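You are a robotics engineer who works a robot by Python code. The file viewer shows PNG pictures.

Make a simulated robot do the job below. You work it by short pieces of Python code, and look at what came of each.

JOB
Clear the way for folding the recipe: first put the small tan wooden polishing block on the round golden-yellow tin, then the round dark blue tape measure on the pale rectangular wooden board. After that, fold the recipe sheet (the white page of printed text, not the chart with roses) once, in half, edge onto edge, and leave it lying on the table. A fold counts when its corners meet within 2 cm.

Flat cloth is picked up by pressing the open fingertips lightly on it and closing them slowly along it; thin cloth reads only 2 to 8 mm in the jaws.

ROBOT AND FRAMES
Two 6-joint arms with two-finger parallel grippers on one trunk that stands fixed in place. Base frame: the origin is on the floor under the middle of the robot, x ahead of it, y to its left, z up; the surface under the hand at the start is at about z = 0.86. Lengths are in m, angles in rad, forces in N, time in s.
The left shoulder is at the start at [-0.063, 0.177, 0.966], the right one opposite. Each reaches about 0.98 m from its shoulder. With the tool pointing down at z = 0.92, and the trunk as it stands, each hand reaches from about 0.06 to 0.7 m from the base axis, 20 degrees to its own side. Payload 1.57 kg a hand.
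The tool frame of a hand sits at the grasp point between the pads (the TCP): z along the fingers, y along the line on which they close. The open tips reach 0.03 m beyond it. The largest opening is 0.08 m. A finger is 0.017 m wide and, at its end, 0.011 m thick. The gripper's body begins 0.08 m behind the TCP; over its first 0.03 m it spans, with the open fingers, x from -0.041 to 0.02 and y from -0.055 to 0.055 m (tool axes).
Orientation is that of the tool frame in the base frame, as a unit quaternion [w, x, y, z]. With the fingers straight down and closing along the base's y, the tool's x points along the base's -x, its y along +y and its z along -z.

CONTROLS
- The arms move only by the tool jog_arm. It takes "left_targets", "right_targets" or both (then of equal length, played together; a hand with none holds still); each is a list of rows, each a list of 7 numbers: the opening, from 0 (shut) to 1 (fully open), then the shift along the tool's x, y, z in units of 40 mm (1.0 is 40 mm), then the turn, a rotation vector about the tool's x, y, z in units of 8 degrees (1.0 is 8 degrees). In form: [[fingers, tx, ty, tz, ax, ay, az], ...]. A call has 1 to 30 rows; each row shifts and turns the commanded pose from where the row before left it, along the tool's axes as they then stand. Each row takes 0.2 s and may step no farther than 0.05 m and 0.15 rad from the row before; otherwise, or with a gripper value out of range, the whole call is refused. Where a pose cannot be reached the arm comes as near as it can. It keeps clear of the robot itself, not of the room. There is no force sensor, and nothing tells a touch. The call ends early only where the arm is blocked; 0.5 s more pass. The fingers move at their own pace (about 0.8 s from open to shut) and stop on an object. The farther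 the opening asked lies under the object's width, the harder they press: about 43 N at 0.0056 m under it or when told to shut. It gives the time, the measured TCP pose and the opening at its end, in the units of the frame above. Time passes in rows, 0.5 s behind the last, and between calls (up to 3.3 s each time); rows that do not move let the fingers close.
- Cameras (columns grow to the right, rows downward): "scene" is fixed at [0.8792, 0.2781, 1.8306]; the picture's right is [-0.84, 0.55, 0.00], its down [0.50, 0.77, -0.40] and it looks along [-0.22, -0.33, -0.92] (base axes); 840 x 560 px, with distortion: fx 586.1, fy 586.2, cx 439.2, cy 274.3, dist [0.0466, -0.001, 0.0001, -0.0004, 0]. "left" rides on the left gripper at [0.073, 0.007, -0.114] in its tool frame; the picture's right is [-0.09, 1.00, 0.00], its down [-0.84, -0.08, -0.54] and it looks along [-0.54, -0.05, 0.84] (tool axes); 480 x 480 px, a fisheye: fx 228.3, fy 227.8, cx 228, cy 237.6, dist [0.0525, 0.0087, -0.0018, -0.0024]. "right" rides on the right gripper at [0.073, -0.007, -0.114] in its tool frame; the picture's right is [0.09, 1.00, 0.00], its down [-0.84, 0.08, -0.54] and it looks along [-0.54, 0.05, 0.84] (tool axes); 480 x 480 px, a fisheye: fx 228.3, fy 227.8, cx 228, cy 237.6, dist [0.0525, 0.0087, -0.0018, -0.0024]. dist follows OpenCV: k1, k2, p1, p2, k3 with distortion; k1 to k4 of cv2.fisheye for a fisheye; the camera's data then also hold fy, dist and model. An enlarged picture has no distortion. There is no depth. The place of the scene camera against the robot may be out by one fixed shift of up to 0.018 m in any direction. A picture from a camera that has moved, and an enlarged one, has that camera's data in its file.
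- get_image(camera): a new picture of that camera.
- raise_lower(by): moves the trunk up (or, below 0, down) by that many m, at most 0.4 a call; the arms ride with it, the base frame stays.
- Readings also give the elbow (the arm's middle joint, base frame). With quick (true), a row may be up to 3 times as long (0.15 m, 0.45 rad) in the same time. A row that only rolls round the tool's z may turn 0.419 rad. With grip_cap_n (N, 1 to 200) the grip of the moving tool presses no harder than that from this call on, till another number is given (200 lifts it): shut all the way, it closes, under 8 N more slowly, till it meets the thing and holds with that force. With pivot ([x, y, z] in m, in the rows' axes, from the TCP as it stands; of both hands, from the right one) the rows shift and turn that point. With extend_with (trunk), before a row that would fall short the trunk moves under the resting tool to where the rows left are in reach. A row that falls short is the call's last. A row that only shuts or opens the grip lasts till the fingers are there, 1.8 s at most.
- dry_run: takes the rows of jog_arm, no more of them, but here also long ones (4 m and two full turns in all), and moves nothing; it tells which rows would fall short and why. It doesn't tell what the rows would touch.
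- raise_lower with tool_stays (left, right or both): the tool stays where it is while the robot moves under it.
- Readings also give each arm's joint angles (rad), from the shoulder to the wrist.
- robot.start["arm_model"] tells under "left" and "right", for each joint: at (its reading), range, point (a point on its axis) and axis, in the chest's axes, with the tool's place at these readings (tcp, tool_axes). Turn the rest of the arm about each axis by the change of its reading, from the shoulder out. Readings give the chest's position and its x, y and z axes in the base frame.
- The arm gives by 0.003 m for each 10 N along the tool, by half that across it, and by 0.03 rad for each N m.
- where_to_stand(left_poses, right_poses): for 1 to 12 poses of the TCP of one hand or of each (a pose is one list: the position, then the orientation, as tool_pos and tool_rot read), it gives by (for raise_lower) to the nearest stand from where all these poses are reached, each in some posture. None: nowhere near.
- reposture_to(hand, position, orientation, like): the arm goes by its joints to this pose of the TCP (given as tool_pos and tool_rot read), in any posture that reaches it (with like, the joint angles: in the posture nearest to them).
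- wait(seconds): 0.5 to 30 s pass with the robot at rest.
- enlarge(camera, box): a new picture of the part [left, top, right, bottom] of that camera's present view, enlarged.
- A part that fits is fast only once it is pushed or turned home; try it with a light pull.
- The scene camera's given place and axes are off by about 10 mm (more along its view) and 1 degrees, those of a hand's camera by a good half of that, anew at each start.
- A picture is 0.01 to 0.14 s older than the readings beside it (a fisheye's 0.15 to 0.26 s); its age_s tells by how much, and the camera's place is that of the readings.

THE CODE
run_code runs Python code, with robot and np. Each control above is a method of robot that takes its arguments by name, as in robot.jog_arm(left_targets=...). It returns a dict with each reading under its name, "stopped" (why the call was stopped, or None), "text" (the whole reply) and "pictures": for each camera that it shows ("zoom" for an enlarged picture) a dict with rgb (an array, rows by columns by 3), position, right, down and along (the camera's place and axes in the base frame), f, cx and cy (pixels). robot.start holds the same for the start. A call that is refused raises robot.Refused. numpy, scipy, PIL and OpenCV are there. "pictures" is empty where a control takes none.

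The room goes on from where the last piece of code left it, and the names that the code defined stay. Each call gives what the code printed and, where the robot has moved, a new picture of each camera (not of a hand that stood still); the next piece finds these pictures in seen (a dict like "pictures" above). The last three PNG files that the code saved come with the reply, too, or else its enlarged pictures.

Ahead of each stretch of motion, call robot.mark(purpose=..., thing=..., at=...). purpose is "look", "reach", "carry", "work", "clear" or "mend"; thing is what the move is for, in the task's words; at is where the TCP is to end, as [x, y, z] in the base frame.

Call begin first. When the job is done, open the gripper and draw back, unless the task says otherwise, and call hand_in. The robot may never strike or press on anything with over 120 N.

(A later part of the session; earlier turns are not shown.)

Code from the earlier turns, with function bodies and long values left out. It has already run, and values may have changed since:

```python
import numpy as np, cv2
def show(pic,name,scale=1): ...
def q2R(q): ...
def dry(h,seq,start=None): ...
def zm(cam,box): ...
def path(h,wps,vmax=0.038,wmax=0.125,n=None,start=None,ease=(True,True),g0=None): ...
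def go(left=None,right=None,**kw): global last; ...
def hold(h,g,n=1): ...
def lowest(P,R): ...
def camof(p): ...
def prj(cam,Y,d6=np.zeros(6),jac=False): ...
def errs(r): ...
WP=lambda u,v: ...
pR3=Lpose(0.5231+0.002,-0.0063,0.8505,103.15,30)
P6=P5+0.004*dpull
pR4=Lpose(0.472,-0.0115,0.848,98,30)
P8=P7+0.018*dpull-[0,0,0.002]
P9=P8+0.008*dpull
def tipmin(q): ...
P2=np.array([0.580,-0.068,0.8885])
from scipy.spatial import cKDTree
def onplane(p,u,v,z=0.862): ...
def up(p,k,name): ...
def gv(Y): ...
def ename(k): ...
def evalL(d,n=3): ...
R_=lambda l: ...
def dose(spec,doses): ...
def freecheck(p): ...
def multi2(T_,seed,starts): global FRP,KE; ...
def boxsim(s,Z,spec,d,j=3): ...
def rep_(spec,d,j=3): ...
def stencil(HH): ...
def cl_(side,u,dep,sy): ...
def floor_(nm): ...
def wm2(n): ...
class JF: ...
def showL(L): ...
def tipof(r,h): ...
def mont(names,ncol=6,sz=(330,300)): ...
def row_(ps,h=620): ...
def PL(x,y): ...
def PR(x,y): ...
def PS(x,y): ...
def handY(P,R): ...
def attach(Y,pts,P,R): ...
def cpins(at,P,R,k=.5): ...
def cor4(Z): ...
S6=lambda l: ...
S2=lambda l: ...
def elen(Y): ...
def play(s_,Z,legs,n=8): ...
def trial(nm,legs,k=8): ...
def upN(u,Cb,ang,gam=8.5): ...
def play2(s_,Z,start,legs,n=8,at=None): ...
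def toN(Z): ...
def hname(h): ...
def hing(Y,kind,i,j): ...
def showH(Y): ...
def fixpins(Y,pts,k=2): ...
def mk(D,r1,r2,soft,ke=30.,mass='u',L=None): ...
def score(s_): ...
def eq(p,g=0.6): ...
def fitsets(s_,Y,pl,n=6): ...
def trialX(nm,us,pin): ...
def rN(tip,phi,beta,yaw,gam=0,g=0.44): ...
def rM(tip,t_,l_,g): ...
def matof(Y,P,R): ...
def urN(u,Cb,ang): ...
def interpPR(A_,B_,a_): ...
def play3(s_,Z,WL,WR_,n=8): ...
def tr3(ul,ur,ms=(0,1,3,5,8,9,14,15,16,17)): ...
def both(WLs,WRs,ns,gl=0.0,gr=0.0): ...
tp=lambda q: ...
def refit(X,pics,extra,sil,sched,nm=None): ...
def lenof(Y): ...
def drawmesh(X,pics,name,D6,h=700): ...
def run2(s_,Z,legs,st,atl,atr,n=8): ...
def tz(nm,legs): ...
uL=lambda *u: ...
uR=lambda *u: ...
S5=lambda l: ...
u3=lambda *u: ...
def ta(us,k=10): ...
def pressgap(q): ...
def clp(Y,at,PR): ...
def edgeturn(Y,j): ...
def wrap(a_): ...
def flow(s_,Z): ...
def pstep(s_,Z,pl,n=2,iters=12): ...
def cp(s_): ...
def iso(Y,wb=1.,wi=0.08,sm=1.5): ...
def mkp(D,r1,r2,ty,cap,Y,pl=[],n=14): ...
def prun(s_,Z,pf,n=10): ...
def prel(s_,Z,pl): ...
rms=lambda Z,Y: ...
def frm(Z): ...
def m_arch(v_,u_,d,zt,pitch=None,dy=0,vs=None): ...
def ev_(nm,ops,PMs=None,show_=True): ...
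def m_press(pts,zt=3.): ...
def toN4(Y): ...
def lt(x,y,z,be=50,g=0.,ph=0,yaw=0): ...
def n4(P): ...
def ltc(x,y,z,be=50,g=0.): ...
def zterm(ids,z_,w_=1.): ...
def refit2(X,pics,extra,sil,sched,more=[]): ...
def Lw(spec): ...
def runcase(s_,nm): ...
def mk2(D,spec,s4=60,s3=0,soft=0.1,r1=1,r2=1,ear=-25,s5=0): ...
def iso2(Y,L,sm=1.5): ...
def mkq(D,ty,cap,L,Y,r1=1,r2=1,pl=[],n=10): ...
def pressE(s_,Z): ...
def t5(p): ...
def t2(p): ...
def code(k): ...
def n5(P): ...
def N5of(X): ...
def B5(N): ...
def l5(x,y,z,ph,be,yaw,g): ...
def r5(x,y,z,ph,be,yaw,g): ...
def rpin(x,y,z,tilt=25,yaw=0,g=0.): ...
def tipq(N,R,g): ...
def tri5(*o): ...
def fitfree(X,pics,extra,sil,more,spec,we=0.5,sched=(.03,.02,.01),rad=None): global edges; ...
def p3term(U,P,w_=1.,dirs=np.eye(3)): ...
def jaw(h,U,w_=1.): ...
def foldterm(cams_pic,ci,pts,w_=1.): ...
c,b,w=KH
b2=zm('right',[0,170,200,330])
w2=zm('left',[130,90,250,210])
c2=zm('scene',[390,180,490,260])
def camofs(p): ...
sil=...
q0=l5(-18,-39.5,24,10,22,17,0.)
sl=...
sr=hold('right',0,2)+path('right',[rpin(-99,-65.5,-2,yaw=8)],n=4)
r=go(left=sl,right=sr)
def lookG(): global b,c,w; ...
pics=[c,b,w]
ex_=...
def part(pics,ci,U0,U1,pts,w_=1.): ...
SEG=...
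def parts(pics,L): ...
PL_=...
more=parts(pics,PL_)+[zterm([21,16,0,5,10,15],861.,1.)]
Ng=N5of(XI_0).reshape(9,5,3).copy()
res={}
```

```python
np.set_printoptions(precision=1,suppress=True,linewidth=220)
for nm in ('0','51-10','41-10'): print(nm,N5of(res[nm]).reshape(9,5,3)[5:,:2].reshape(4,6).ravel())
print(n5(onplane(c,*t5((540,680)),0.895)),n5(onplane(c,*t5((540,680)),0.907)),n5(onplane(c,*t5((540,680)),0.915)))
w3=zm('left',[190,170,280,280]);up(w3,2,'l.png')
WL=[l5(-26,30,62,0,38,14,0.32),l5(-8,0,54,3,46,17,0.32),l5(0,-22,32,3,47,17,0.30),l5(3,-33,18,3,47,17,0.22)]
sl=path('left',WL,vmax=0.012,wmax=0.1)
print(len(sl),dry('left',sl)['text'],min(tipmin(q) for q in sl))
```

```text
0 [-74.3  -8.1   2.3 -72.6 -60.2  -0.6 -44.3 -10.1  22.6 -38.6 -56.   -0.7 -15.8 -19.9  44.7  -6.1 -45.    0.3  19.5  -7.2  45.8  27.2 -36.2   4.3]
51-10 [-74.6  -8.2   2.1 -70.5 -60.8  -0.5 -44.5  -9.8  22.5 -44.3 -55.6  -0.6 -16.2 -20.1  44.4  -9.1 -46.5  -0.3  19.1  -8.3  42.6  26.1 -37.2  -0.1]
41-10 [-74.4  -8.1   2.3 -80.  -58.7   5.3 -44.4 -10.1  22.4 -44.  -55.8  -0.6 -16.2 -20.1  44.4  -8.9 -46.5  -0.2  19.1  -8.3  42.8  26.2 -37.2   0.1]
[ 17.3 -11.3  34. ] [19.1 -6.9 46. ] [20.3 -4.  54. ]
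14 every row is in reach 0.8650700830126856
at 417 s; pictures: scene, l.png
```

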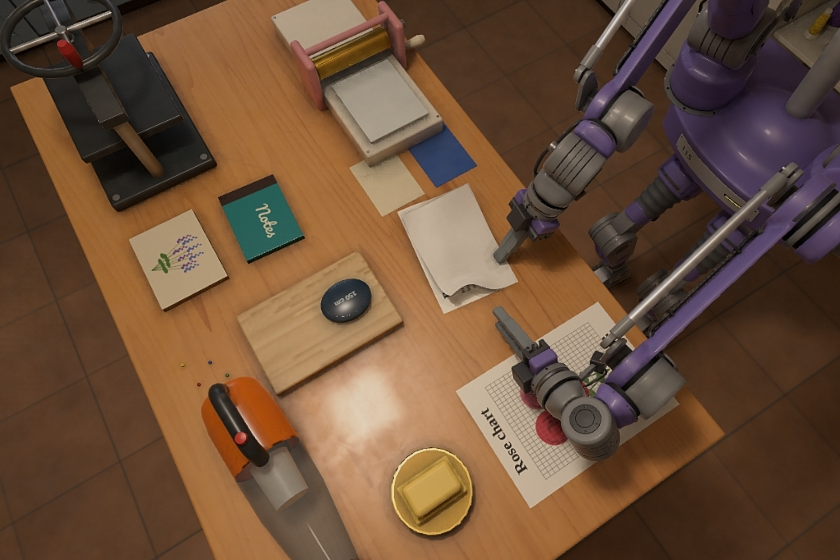

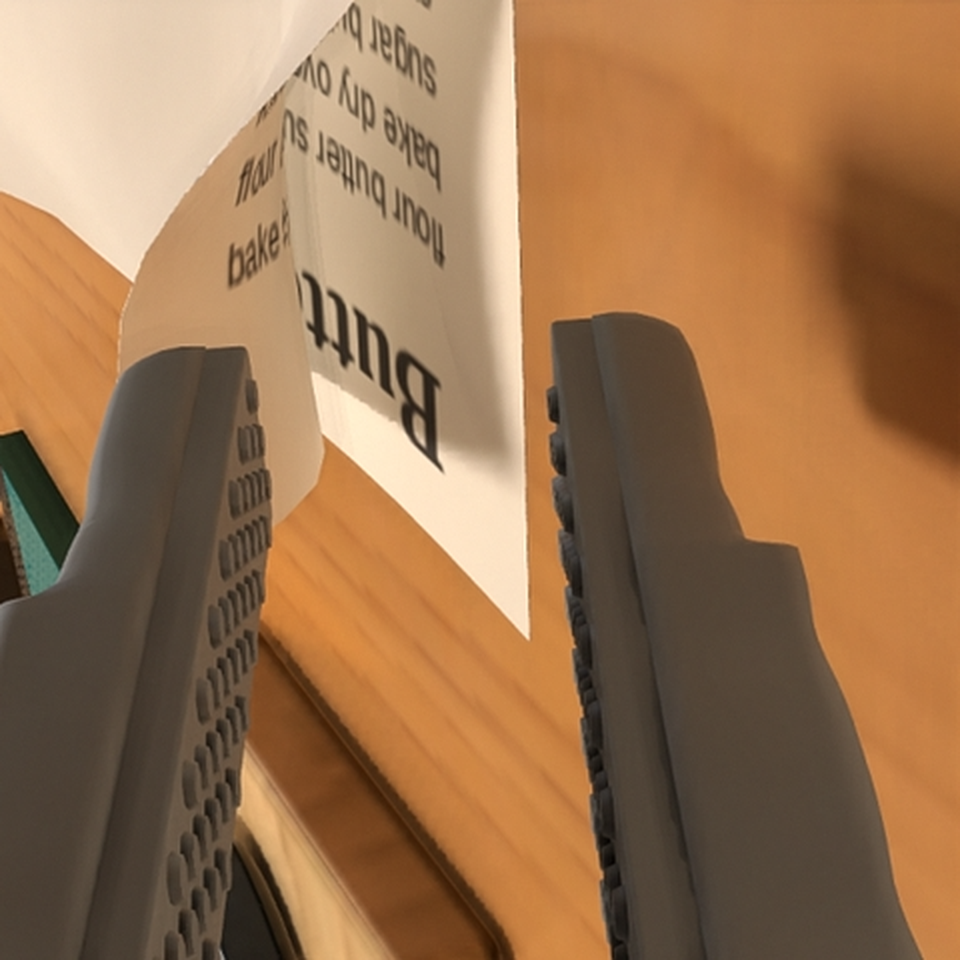

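```python
robot.mark(purpose='mend',thing='recipe sheet',at=[float(v) for v in sl[-1][0]])
r=go(left=sl,right=hold('right',0,len(sl)));errs(r)
c=zm('scene',[385,175,550,325]);w=zm('left',[100,40,380,320]);b=zm('right',[0,130,320,330])
show(row_([c,w],700),'r.png')
```

```text
left [ 0.6 -0.   0.9] err mm [-0.6 -0.9  0.4] rot deg [ 0.2  0.  -0.1] w 0.0178
right [ 0.5 -0.   0.9] err mm [0.5 2.  1. ] rot deg [ 0.1  0.1 -0.2] w 0.0
stopped: None clock 420.9 chest [-0.0928, 0.0005, 0.9697]
left [-0.6 -0.9  0.4] [ 2.8  0.5 -2.6] 0.0178
right [0.5 2.  1. ] [ 1.4  2.2 -2.9] 0.0
at 421 s; pictures: scene, left, r.png
```

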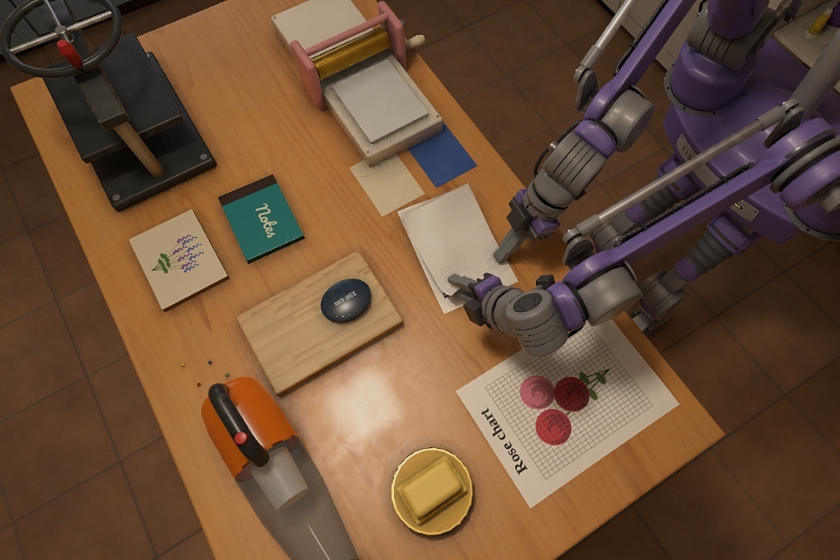

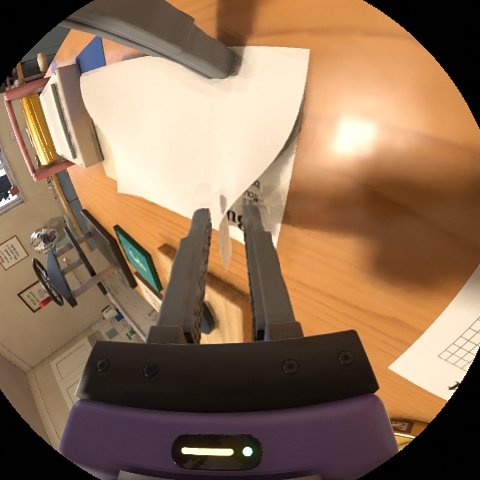

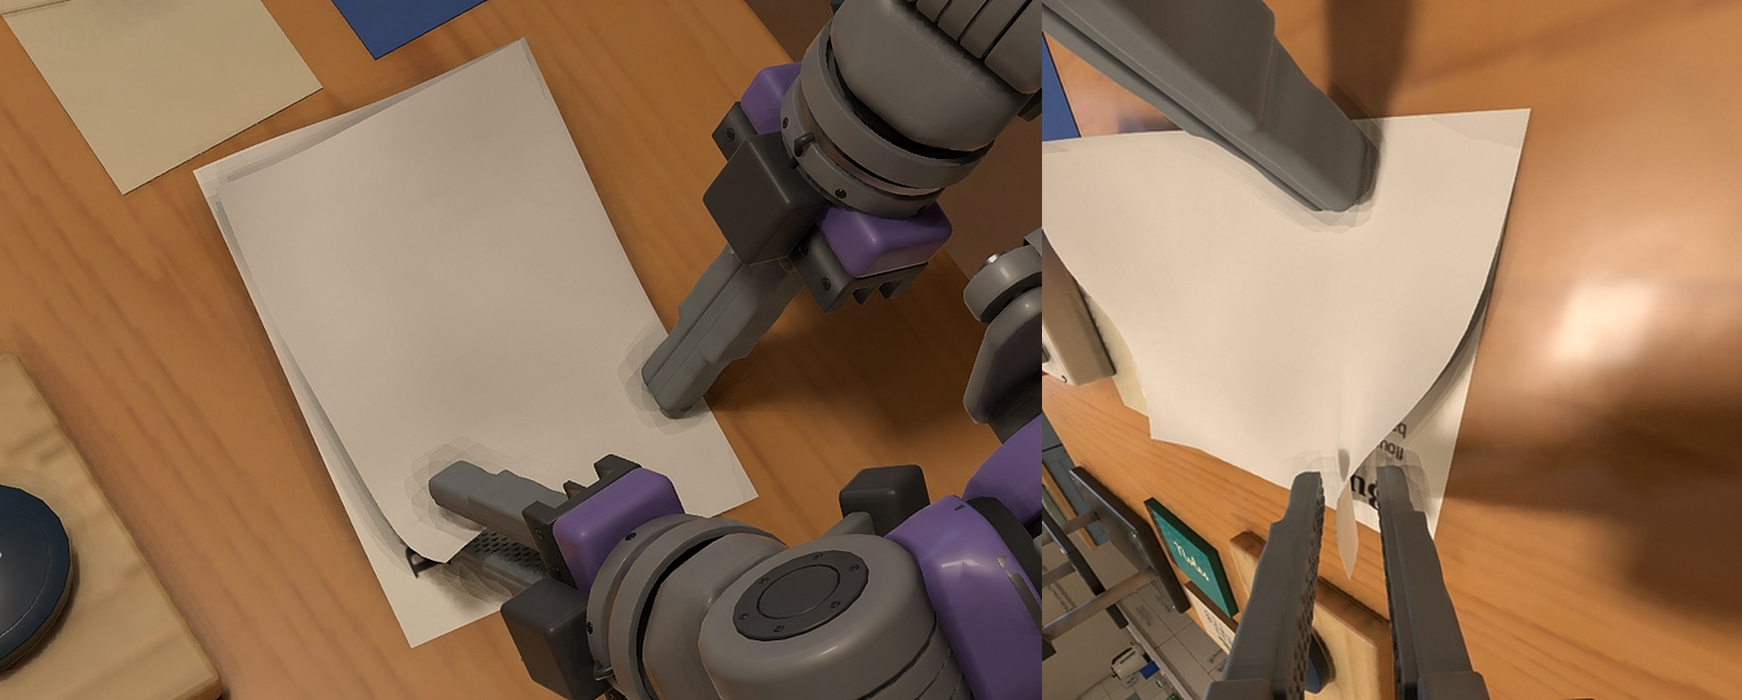

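```python
qa=l5(5,-38.5,12,3,47,17,0.07)
sl=path('left',[qa],n=3)+[(qa[0],qa[1],0.)]
sl+=path('left',[l5(7,-40,16,6,42,14,0.),l5(15,-40,17,7,40,13,0.)],start=qa[:2],g0=0.,n=6)
sr=hold('right',0,3)+path('right',[rpin(-96,-65.5,-19,yaw=8)],n=5)
robot.mark(purpose='mend',thing='recipe sheet',at=[float(v) for v in sl[-1][0]])
r=go(left=sl,right=sr);errs(r)
def lookK():
    global c,w,b
    c=zm('scene',[385,175,550,325]);w=zm('left',[60,20,360,320]);b=zm('right',[0,130,320,330])
    show(row_([c,w,b],620),'r.png')
lookK()
```

```text
left [ 0.7 -0.   0.9] err mm [-6.8  0.8  1.3] rot deg [ 0.2  0.5 -0.8] w 0.0015
right [ 0.5 -0.   0.9] err mm [-2.8  2.2 17.9] rot deg [-0.  -1.1  0.1] w 0.0
stopped: None clock 423.3 chest [-0.0949, -0.0002, 0.9698]
left [-6.8  0.8  1.3] [  3.2   8.1 -13.8] 0.0015
right [-2.8  2.2 17.9] [ -0.6 -20.1   1. ] 0.0
at 423 s; pictures: scene, left
```

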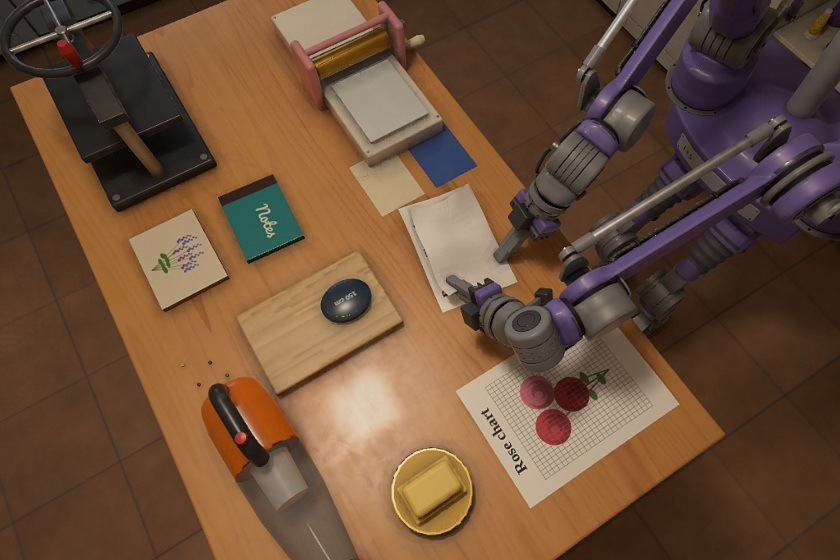

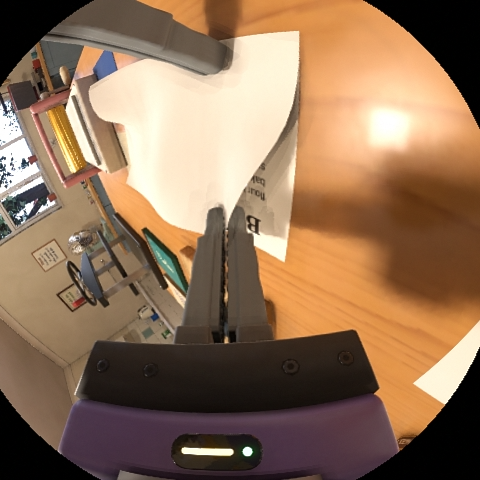

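```python
lookK()
for h in ('left','right'):
    P=np.array(last[h+'_tool_pos']);R=q2R(last[h+'_tool_rot']);print(h,n5(P+R@[0,0,0.03]),n5(P+R@[0.0085,0,0.03]))
print([ (np.array(P)*1000).round(1) for P in (P2,P6,P8,P9)] if 'P9' in globals() else '',np.array(pR3[0])*1000,np.array(pR4[0])*1000)
```

```text
left [  7.7 -40.9  18.2] [ -0.5 -42.6  17.2]
right [-91.1 -62.8   2.8] [-98.6 -63.9  -1. ]
[array([580. , -68. , 888.5]), array([349.9,   5. , 886.4]), array([349.9,   5. , 886.4]), array([341.9,   4.6, 886.4])] [526.8 -13.7 880.7] [473.1 -19.1 878.2]
at 423 s; pictures: none, as the robot has not moved
```

View /workdir/runs/start0/r.png

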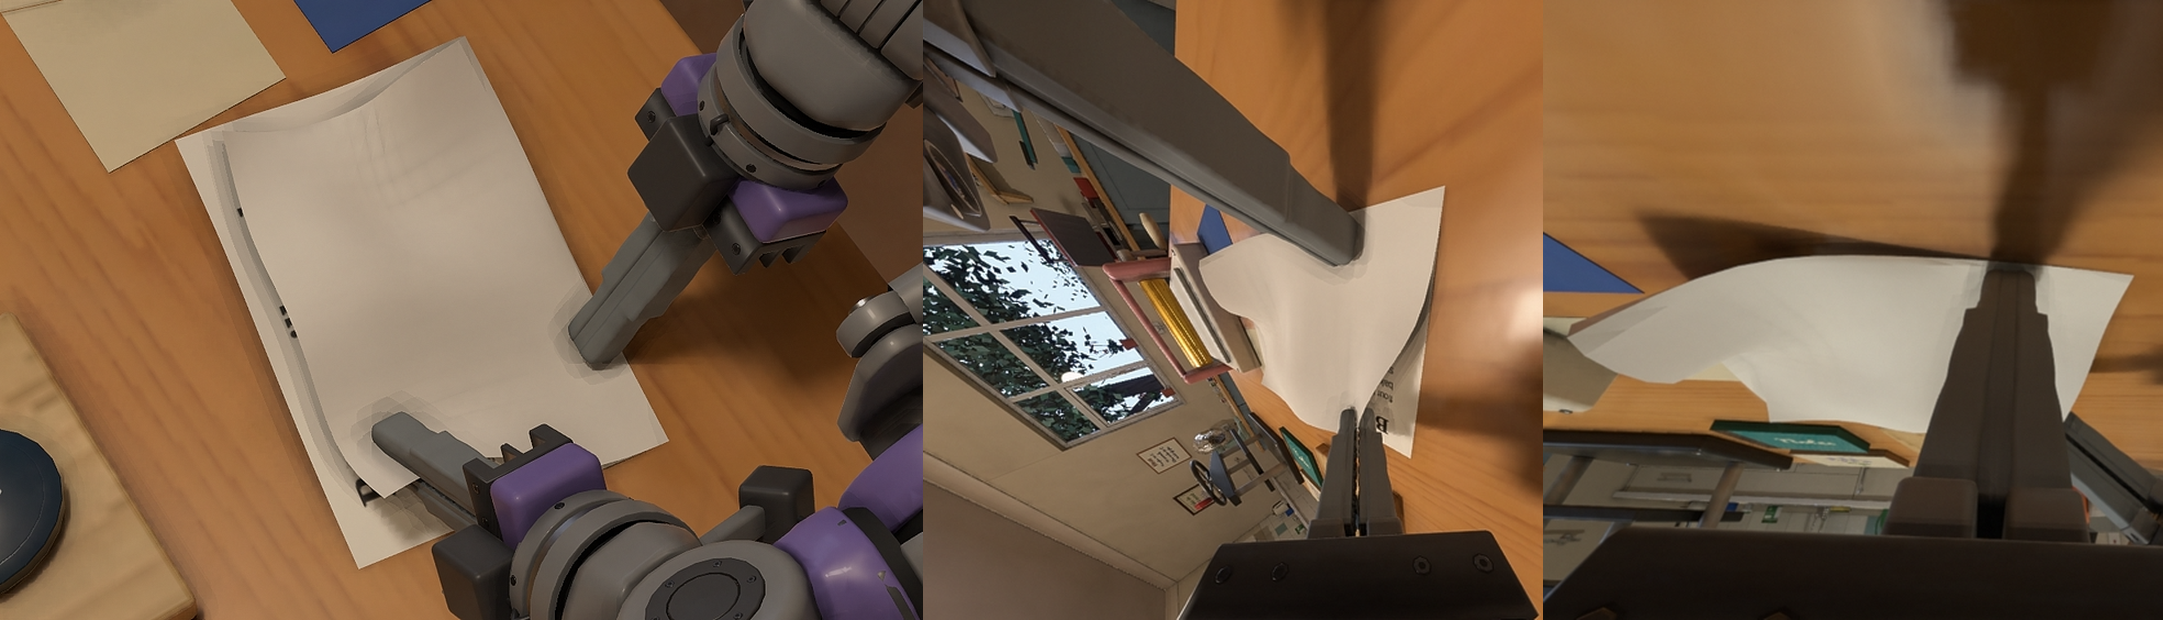

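```python
sl=path('left',[l5(27,-37.5,17,7,40,13,0.)],n=4)
robot.mark(purpose='mend',thing='recipe sheet',at=[float(v) for v in sl[-1][0]])
r=go(left=sl,right=hold('right',0,len(sl)));errs(r)
for h in ('left','right'):
    P=np.array(last[h+'_tool_pos']);R=q2R(last[h+'_tool_rot']);print(h,n5(P+R@[0,0,0.03]),n5(P+R@[0.0085,0,0.03]))
c=zm('scene',[385,175,550,325]);w=zm('left',[60,20,360,320]);b=zm('right',[0,130,320,330])
show(row_([c,w,b],560),'k1.png')
```

```text
left [ 0.7 -0.   0.9] err mm [-8.8 -0.8  1.7] rot deg [ 0.4  0.8 -1.4] w 0.0015
right [ 0.5 -0.   0.9] err mm [ 0.2  1.4 18.2] rot deg [ 0.2 -2.  -0.2] w 0.0
stopped: None clock 424.7 chest [-0.0948, -0.0004, 0.9698]
left [-8.8 -0.8  1.7] [  6.6  13.9 -25.1] 0.0015
right [ 0.2  1.4 18.2] [  3.9 -34.9  -4. ] 0.0
left [ 17.8 -40.5  18.5] [  9.5 -42.2  17.6]
right [-87.6 -62.7   3.3] [-95.1 -63.7  -0.6]
at 426 s; pictures: scene, right, left, k1.png
```

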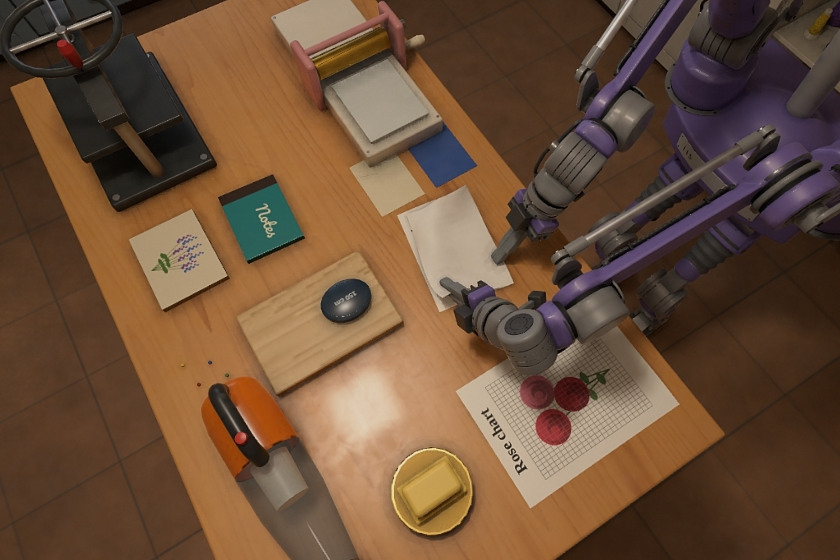

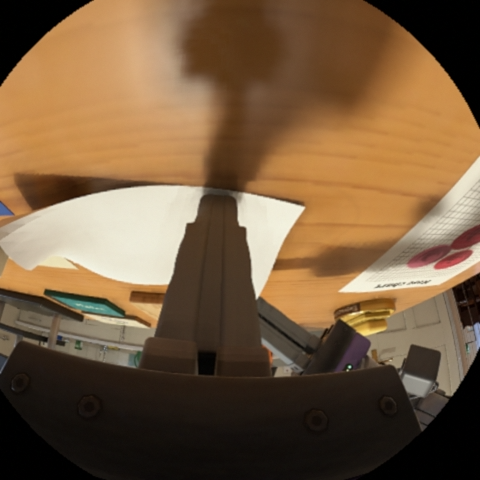

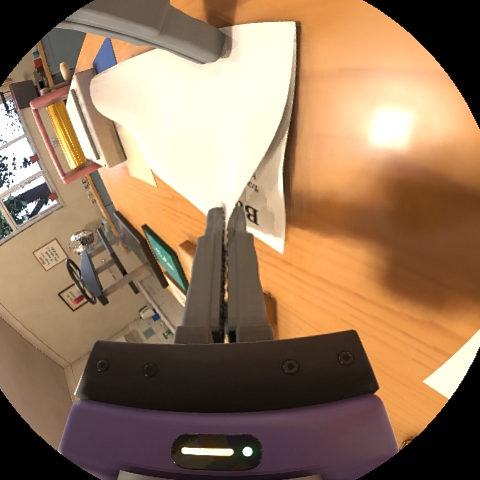

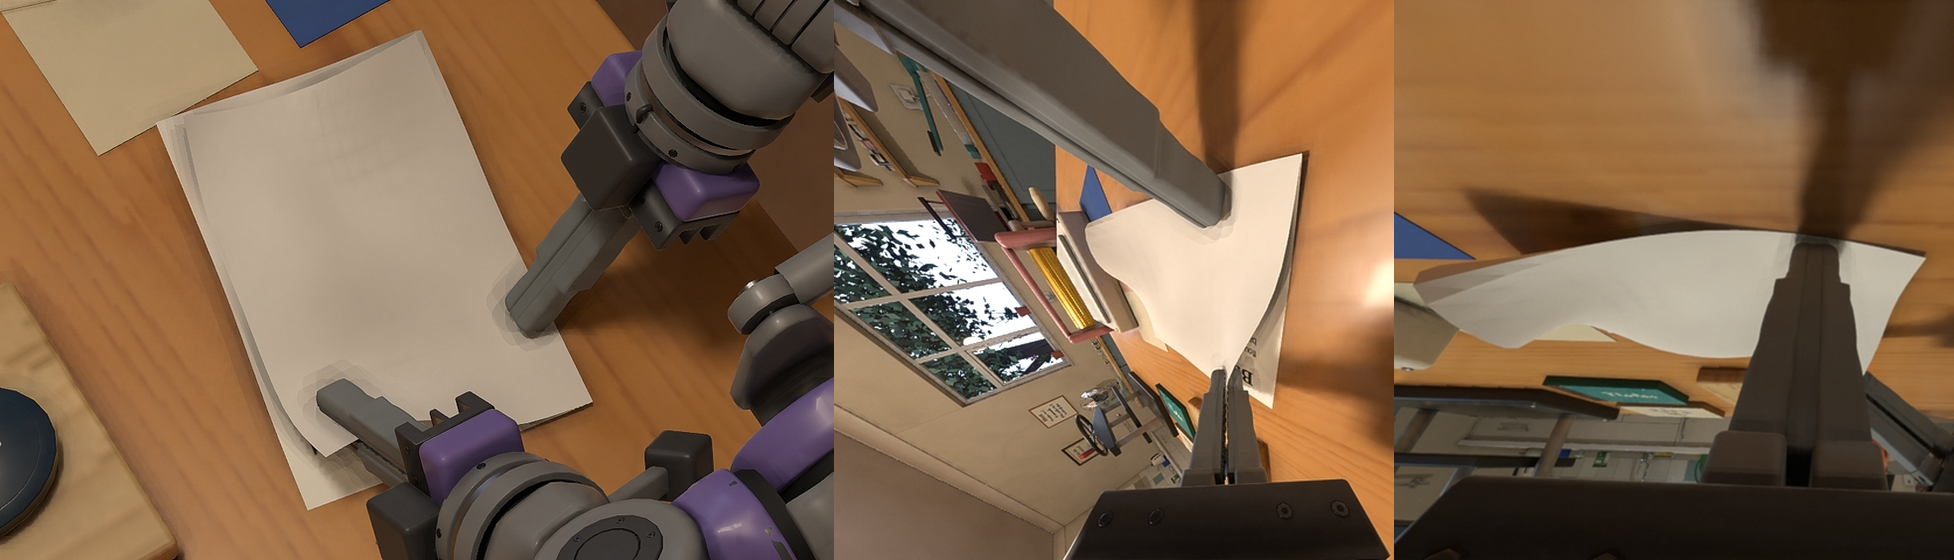

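```python
sl=path('left',[l5(34,-36.2,17,7,40,13,0.)],n=4)
robot.mark(purpose='mend',thing='recipe sheet',at=[float(v) for v in sl[-1][0]])
r=go(left=sl,right=hold('right',0,len(sl)));errs(r)
for h in ('left','right'):
    P=np.array(last[h+'_tool_pos']);R=q2R(last[h+'_tool_rot']);print(h,n5(P+R@[0,0,0.03]),n5(P+R@[0.0085,0,0.03]))
c=zm('scene',[385,175,550,325]);w=zm('left',[60,20,360,320]);b=zm('right',[0,130,320,330])
show(row_([c,w,b],560),'k2.png')
```

```text
left [ 0.7 -0.   0.9] err mm [-10.4  -1.8   1.9] rot deg [ 0.1  0.5 -1.5] w 0.0015
right [ 0.5 -0.   0.9] err mm [ 1.6  0.3 18.1] rot deg [ 0.5 -2.4 -0. ] w 0.0
stopped: None clock 427.1 chest [-0.0947, -0.0005, 0.9698]
left [-10.4  -1.8   1.9] [  2.1   9.4 -25.5] 0.0015
right [ 1.6  0.3 18.1] [  9.1 -40.9  -0.7] 0.0
left [ 23.5 -40.5  18.8] [ 15.2 -42.2  17.8]
right [-85.9 -63.3   3.2] [-93.4 -64.3  -0.7]
at 427 s; pictures: scene, left, k2.png
```

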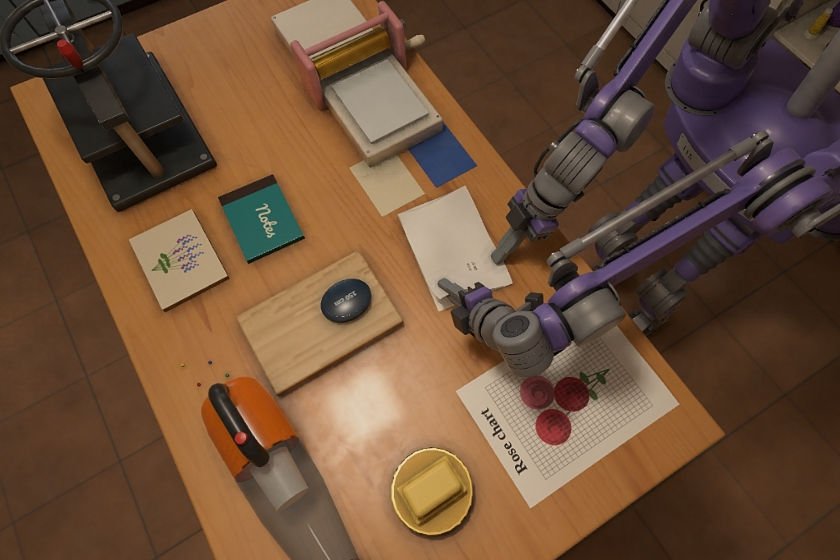

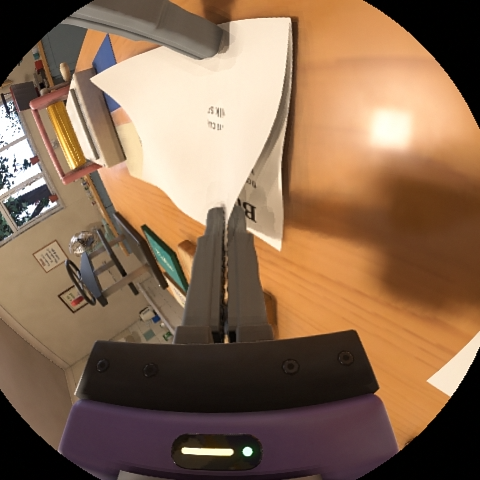

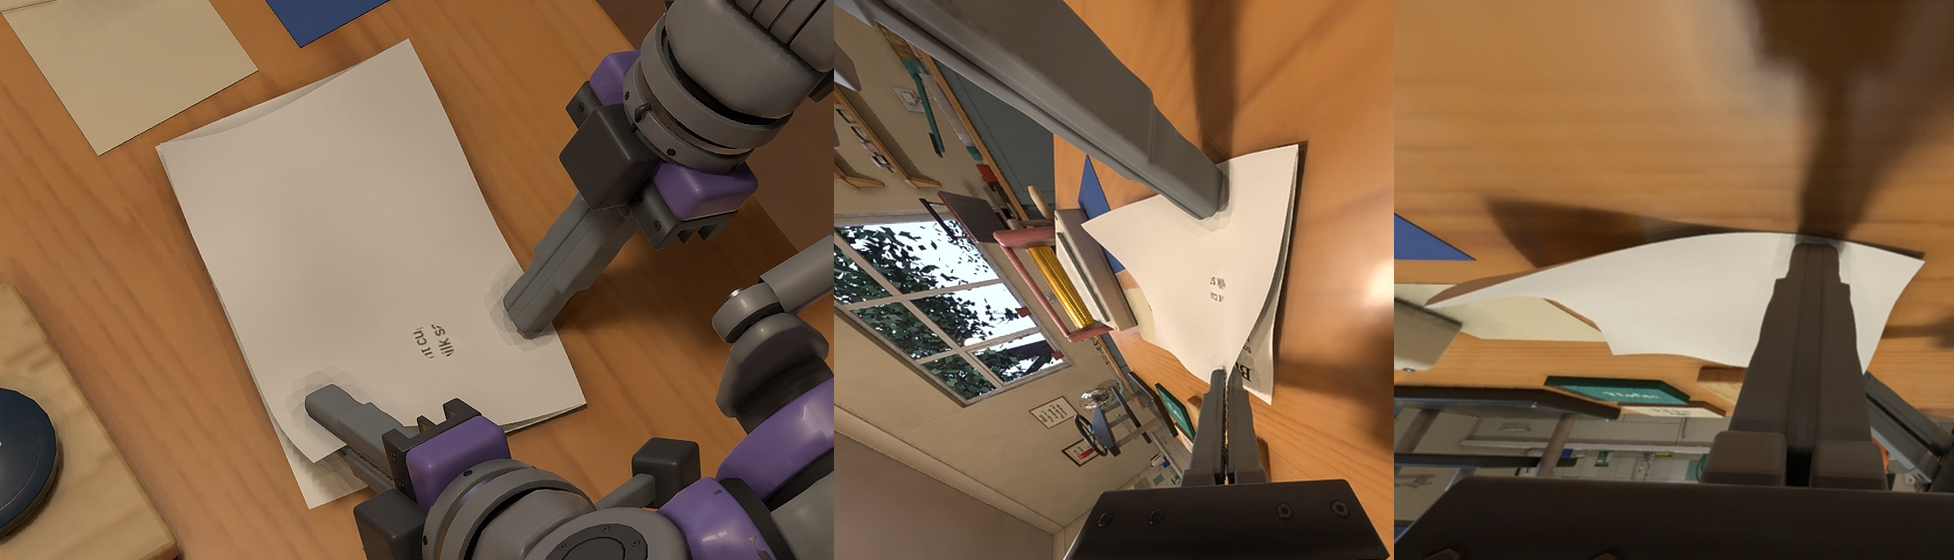

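```python
q0=l5(14,-40.5,17,7,38,13,0.)
sl=path('left',[q0],n=4)+[(q0[0],q0[1],0.2)]
sl+=path('left',[l5(8,-16,29,5,32,12,0.28),l5(-4,18,38,2,27,11,0.3),l5(-24,46,40,0,24,10,0.3)],start=q0[:2],g0=0.2,n=9)
sr=hold('right',0,2)+path('right',[rpin(-98.5,-65.5,-2,yaw=8)],n=4)
print(dry('left',sl)['text'],min(lowest(q[0],q[1]) for q in sl),min(tipmin(q) for q in sl))
robot.mark(purpose='clear',thing='recipe sheet',at=[float(v) for v in sl[-1][0]])
r=go(left=sl,right=sr);errs(r)
lookG()
```

```text
every row is in reach 0.895496030567995 0.862103506803114
left [0.6 0.1 0.9] err mm [0.8 0.4 1.6] rot deg [ 0.3  0.1 -0. ] w 0.0237
right [ 0.5 -0.   0.9] err mm [0.2 0.5 1.9] rot deg [ 0.2  0.3 -0. ] w 0.0
stopped: None clock 430.2 chest [-0.0922, 0.0011, 0.9705]
left [0.8 0.4 1.6] [ 5.9  1.1 -0.2] 0.0237
right [0.2 0.5 1.9] [ 3.   4.5 -0.5] 0.0
at 430 s; pictures: scene, right, left, c.png, l.png, r.png
```

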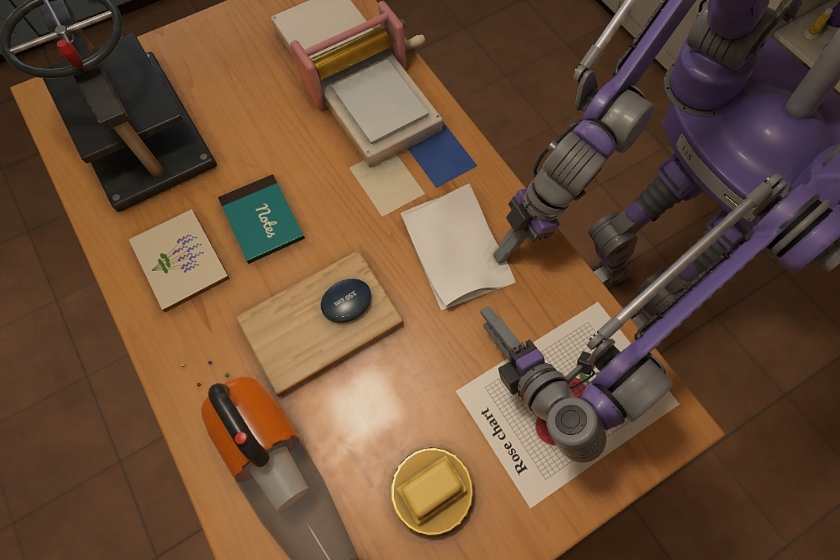

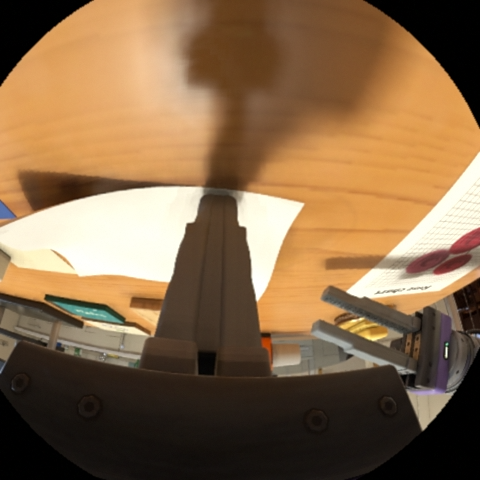

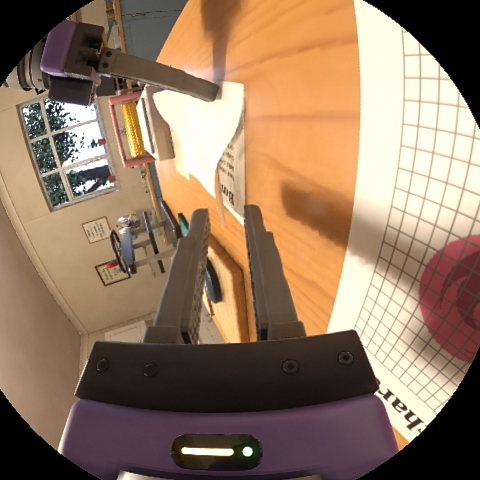

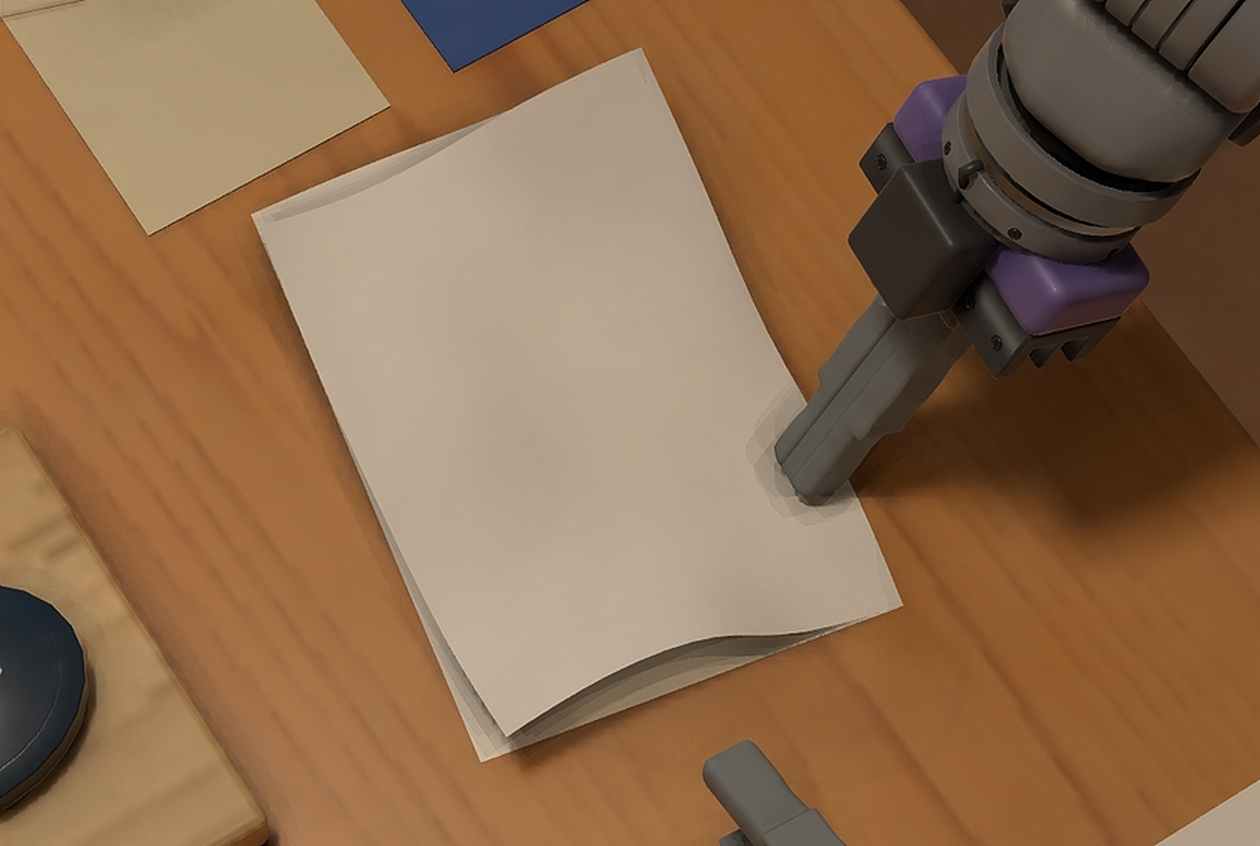

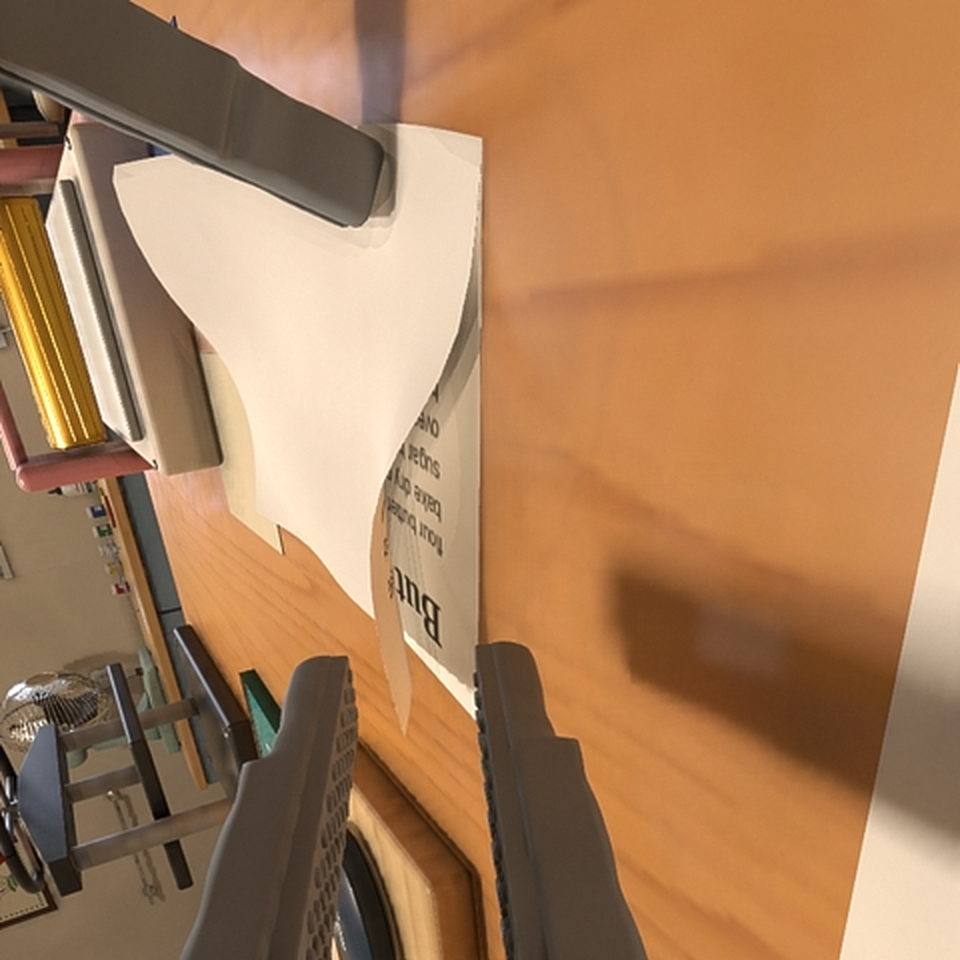

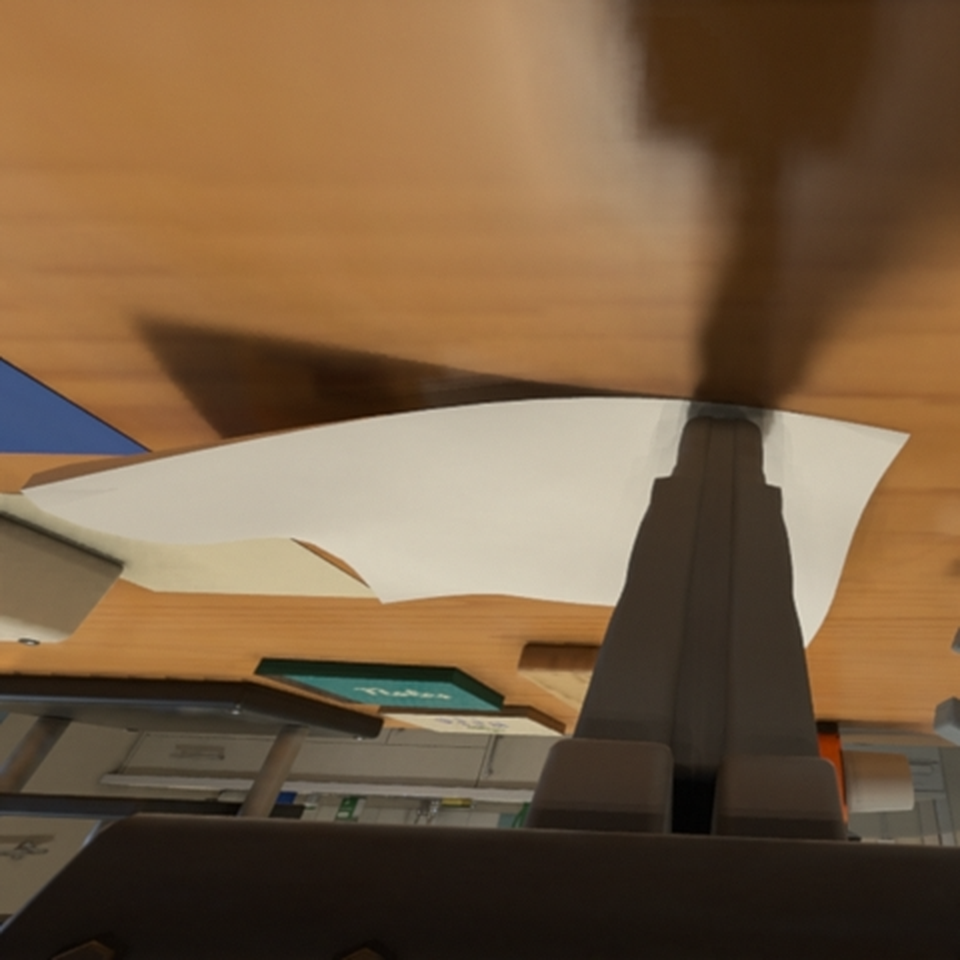

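```python
np.set_printoptions(precision=0,suppress=True,linewidth=220)
KL=(c,b,w);pics=[c,b,w]
print('A',tri5((c,*t5((266,223))),(w,*t2((257,511))),(b,*t2((383,603)))),'B',tri5((c,*t5((507,737))),(w,*t2((405,737)))),'fold R',tri5((c,*t5((641,47))),(b,*t2((21,490))),(w,*t2((114,165)))),'apexL',tri5((c,*t5((903,605))),(w,*t2((482,137))),(b,*t2((910,434)))))
ex_=[(0,np.array([[297,0],[0,210.],[0,0],[297,210],[148.5,0],[148.5,210]]),S5([(507,737),(251,214),(481,762),(266,223),(903,605),(641,47)]),2),
(2,np.array([[297,0.],[148.5,0],[297,210],[148.5,210]]),S2([(405,737),(482,137),(257,511),(114,165)]),2),(1,np.array([[148.5,0],[148.5,210],[297,210]]),S2([(910,434),(21,490),(383,603)]),2)]
PL_=[(0,'N',S5([(290,300),(330,400),(370,495),(410,578),(450,655),(485,708)]),1.5),
(0,'Lu',S5([(550,706),(600,677),(660,650),(720,636),(770,634),(820,630),(865,617)]),2),
(0,'Ll',S5([(560,733),(660,694),(760,656)]),1.5),(0,'F',S5([(265,250),(390,555),(425,635),(460,715)]),1.5),
(0,'Ru',S5([(330,205),(400,175),(470,133),(540,92),(600,64)]),1),(0,'Rl',S5([(300,193),(400,153),(470,126)]),1.5),
(0,'V',S5([(885,560),(858,495),(800,392),(750,295),(705,195),(665,100)]),1.5),
(2,'Lu',S2([(478,210),(468,290),(447,360),(415,425),(385,485),(372,545),(375,620),(390,690)]),1.5),(2,'Ll',S2([(482,300),(481,450),(479,600)]),1.5),
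(2,'Ru',S2([(255,460),(243,405),(215,355),(170,295),(135,240)]),1),(2,'N',S2([(300,545),(340,590),(411,690)]),1),
(1,'V',S2([(830,419),(680,399),(560,398),(440,408),(320,425),(200,448)]),1),(1,'Lu',S2([(880,480),(852,540),(833,595),(808,640)]),1),
(1,'Ru',S2([(60,515),(122,535),(200,544),(285,538),(345,572)]),.7),(1,'N',S2([(440,597),(510,596),(600,605)]),.7)]
more=parts(pics,PL_)+[zterm([21],861.,1.)]
Ng=N5of(res['51-10']).reshape(9,5,3).copy();Ng[5:,:,0]+=6;Ng[6:,0,2]=[24,32,26];Ng[7:,0,1]+=12
for nm,spec in [('0',{}),('41-3',{(21,26):-3}),('41-6',{(21,26):-6}),('41+3',{(21,26):3}),('41+6',{(21,26):6}),('51-5,41+5',{(26,31):-5,(21,26):5}),('42-5',{(22,27):-5})]:
    X,D6,cs=fitfree(B5(Ng.reshape(-1,3)),pics,ex_,[],more,spec);print(nm,cs.sum().round(1),cs.round(0));res[nm]=X
XL=res['0'];print(N5of(XL).reshape(9,15));showH(XL);np.set_printoptions(precision=1,suppress=True,linewidth=220);showL(elen(XL));print(gv(XL))
```

```text
A (array([  47., -197.,   13.]), array([2., 1., 1.])) B (array([32., -0., 23.]), array([1., 1.])) fold R (array([ -85., -206.,   42.]), array([1., 2., 1.])) apexL (array([-104.,  -11.,   -2.]), array([1., 1., 1.]))
0 49.7 [ 4.  3.  2.  1.  1.  0.  0.  1.  0.  1.  0.  1.  1.  0.  0.  0.  5.  0.  0. 12.  0.  4. 12.]
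41-3 50.4 [ 4.  3.  2.  1.  1.  0.  0.  1.  0.  1.  0.  1.  1.  0.  0.  0.  5.  0.  0. 13.  0.  4. 12.]
41-6 52.9 [ 4.  4.  2.  1.  1.  0.  0.  1.  0.  2.  0.  1.  1.  0.  0.  0.  5.  0.  0. 15.  0.  4. 12.]
41+3 50.1 [ 4.  3.  2.  1.  1.  0.  0.  1.  0.  1.  0.  1.  1.  0.  0.  0.  5.  0.  0. 13.  0.  4. 12.]
41+6 52.5 [ 4.  3.  2.  1.  1.  0.  0.  1.  0.  1.  0.  1.  1.  0.  1.  0.  5.  0.  0. 15.  0.  4. 12.]
51-5,41+5 50.9 [ 4.  3.  2.  1.  1.  0.  0.  1.  0.  1.  0.  1.  1.  0.  0.  0.  5.  0.  0. 13.  0.  4. 12.]
42-5 51.5 [ 4.  4.  2.  1.  1.  0.  0.  1.  0.  1.  0.  1.  1.  0.  0.  0.  5.  0.  0. 14.  0.  3. 12.]
[[  39.   -3.    2.   42.  -55.   -1.   45. -107.    3.   47. -159.   -0.   49. -211.   -1.]
 [   2.   -5.   -1.    5.  -57.   -1.    9. -109.    8.   10. -160.    3.   12. -213.    7.]
 [ -35.   -8.   -1.  -32.  -60.   -1.  -28. -110.   11.  -27. -162.    5.  -25. -214.    9.]
 [ -71.   -9.   -1.  -70.  -62.   -0.  -65. -111.   14.  -59. -161.   23.  -58. -213.   24.]
 [-108.  -11.   -0. -108.  -64.    0.  -99. -116.    1.  -95. -162.   20.  -89. -205.   44.]
 [ -71.  -10.    2.  -71.  -60.   -1.  -66. -108.   18.  -59. -159.   12.  -53. -203.   39.]
 [ -40.  -11.   24.  -34.  -56.   -1.  -29. -103.   21.  -23. -154.   10.  -23. -205.   19.]
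 [  -3.   -9.   29.    2.  -51.   -0.    8.  -99.   19.   13. -151.   20.   12. -202.   10.]
 [  32.    0.   25.   38.  -46.    3.   43.  -96.    7.   46. -148.    5.   47. -198.   14.]]
0 lat  lon [  4. -13.   6.] dia [ 4.  9. -4.  8.]
1 lat [-0. -8.  1. -8.] lon [  9. -19.  12.] dia [ 0.  7. -2. -0.]
2 lat [ 0. -4.  0. 26.] lon [ 13. -23.  -7.] dia [ 1.  4. 32. -7.]
3 lat [  0.  -4. -51. -28.] lon [ 15.   9. -21.] dia [ -0. -27.  22.  50.]
4 lat [ 176. -158.  156.  153.] lon [ -4.  -2. -35.] dia [  6. -34.  48.  -5.]
5 lat [-37.  27. -17.  -6.] lon [-49.  30. -43.] dia [45. -5.  9. 41.]
6 lat [ -8.   4.  -1. -50.] lon [-58.  34. -10.] dia [ 10.   3. -21.  37.]
7 lat [ 9. -8. 34.  9.] lon [-48.   4.   9.] dia [-16.  31.   5. -38.]
8 lat  lon  dia 
diag dir {np.int64(-1)}
0 lat [-0.1 -0.3 -0.3 -0.3] | lon [-0.1  0.   0.1 -0.   0.1] | dia [-0.4 -0.2 -0.2 -0.3]
1 lat [-0.1 -0.5 -0.4 -0.2] | lon [-0.2  0.3  0.1 -0.1 -0.1] | dia [-0.6 -0.1 -0.1 -0.1]
2 lat [-0.4 -0.8 -0.4 -0.2] | lon [-0.4  0.5 -0.2 -0.3 -0.2] | dia [-0.4  0.3  0.1 -0.2]
3 lat [-0.1 -1.2 -0.8 -0.3] | lon [-0.5  0.9 -0.6 -0.4  0.2] | dia [-1.1  0.7  0.5 -1. ]
4 lat [-0.1  0.2 -1.9 -2.8] | lon [ 0.2 -0.2  1.   0.  -0.8] | dia [ 0.9 -2.2 -2.2 -0.8]
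5 lat [-2.1 -1.3 -0.4 -0. ] | lon [ 0.5 -0.   0.3 -0.5 -1. ] | dia [-1.4 -1.1 -0.2  0.1]
6 lat [-0.9 -0.5 -0.3 -0.7] | lon [-0.2 -0.3  0.2 -0.2 -1.2] | dia [-0.6 -0.  -0.4  0.3]
7 lat [-0.5 -0.3 -0.5 -1. ] | lon [-0.5 -0.4  0.3  0.1 -1.1] | dia [ 0.1 -0.6 -0.3  0.2]
8 lat [-1.5 -1.2 -1.2 -1.5] | lon  | dia 
(array([-7. ,  3.2, 23.2]), array([-0.8, 13.8, 14.9]))
at 430 s; pictures: none, as the robot has not moved
```

```python
sr=path('right',[rpin(-99,-65.5,10,yaw=8),rpin(-103,-70,30,yaw=8),rpin(-112,-85,62,yaw=8)],vmax=0.009)
robot.mark(purpose='clear',thing='recipe sheet',at=[float(v) for v in sr[-1][0]])
r=go(left=hold('left',0.3,len(sr)),right=sr);errs(r)
c=zm('scene',[385,175,550,325]);w=zm('left',[140,70,340,290]);b=zm('right',[40,90,330,300])
up(c,1.5,'c.png');up(w,2,'l.png');up(b,2,'r.png')
```

```text
left [0.6 0.1 0.9] err mm [ 1.1 -1.3  1.6] rot deg [ 0.3  0.1 -0. ] w 0.0237
right [ 0.5 -0.1  1. ] err mm [-0.2  0.2  1. ] rot deg [0.1 0.3 0.1] w 0.0
stopped: None clock 432.8 chest [-0.0921, 0.001, 0.9705]
left [ 1.1 -1.3  1.6] [ 5.9  1.1 -0.2] 0.0237
right [-0.2  0.2  1. ] [2.6 4.5 1.5] 0.0
at 433 s; pictures: scene, right, c.png, l.png, r.png
```

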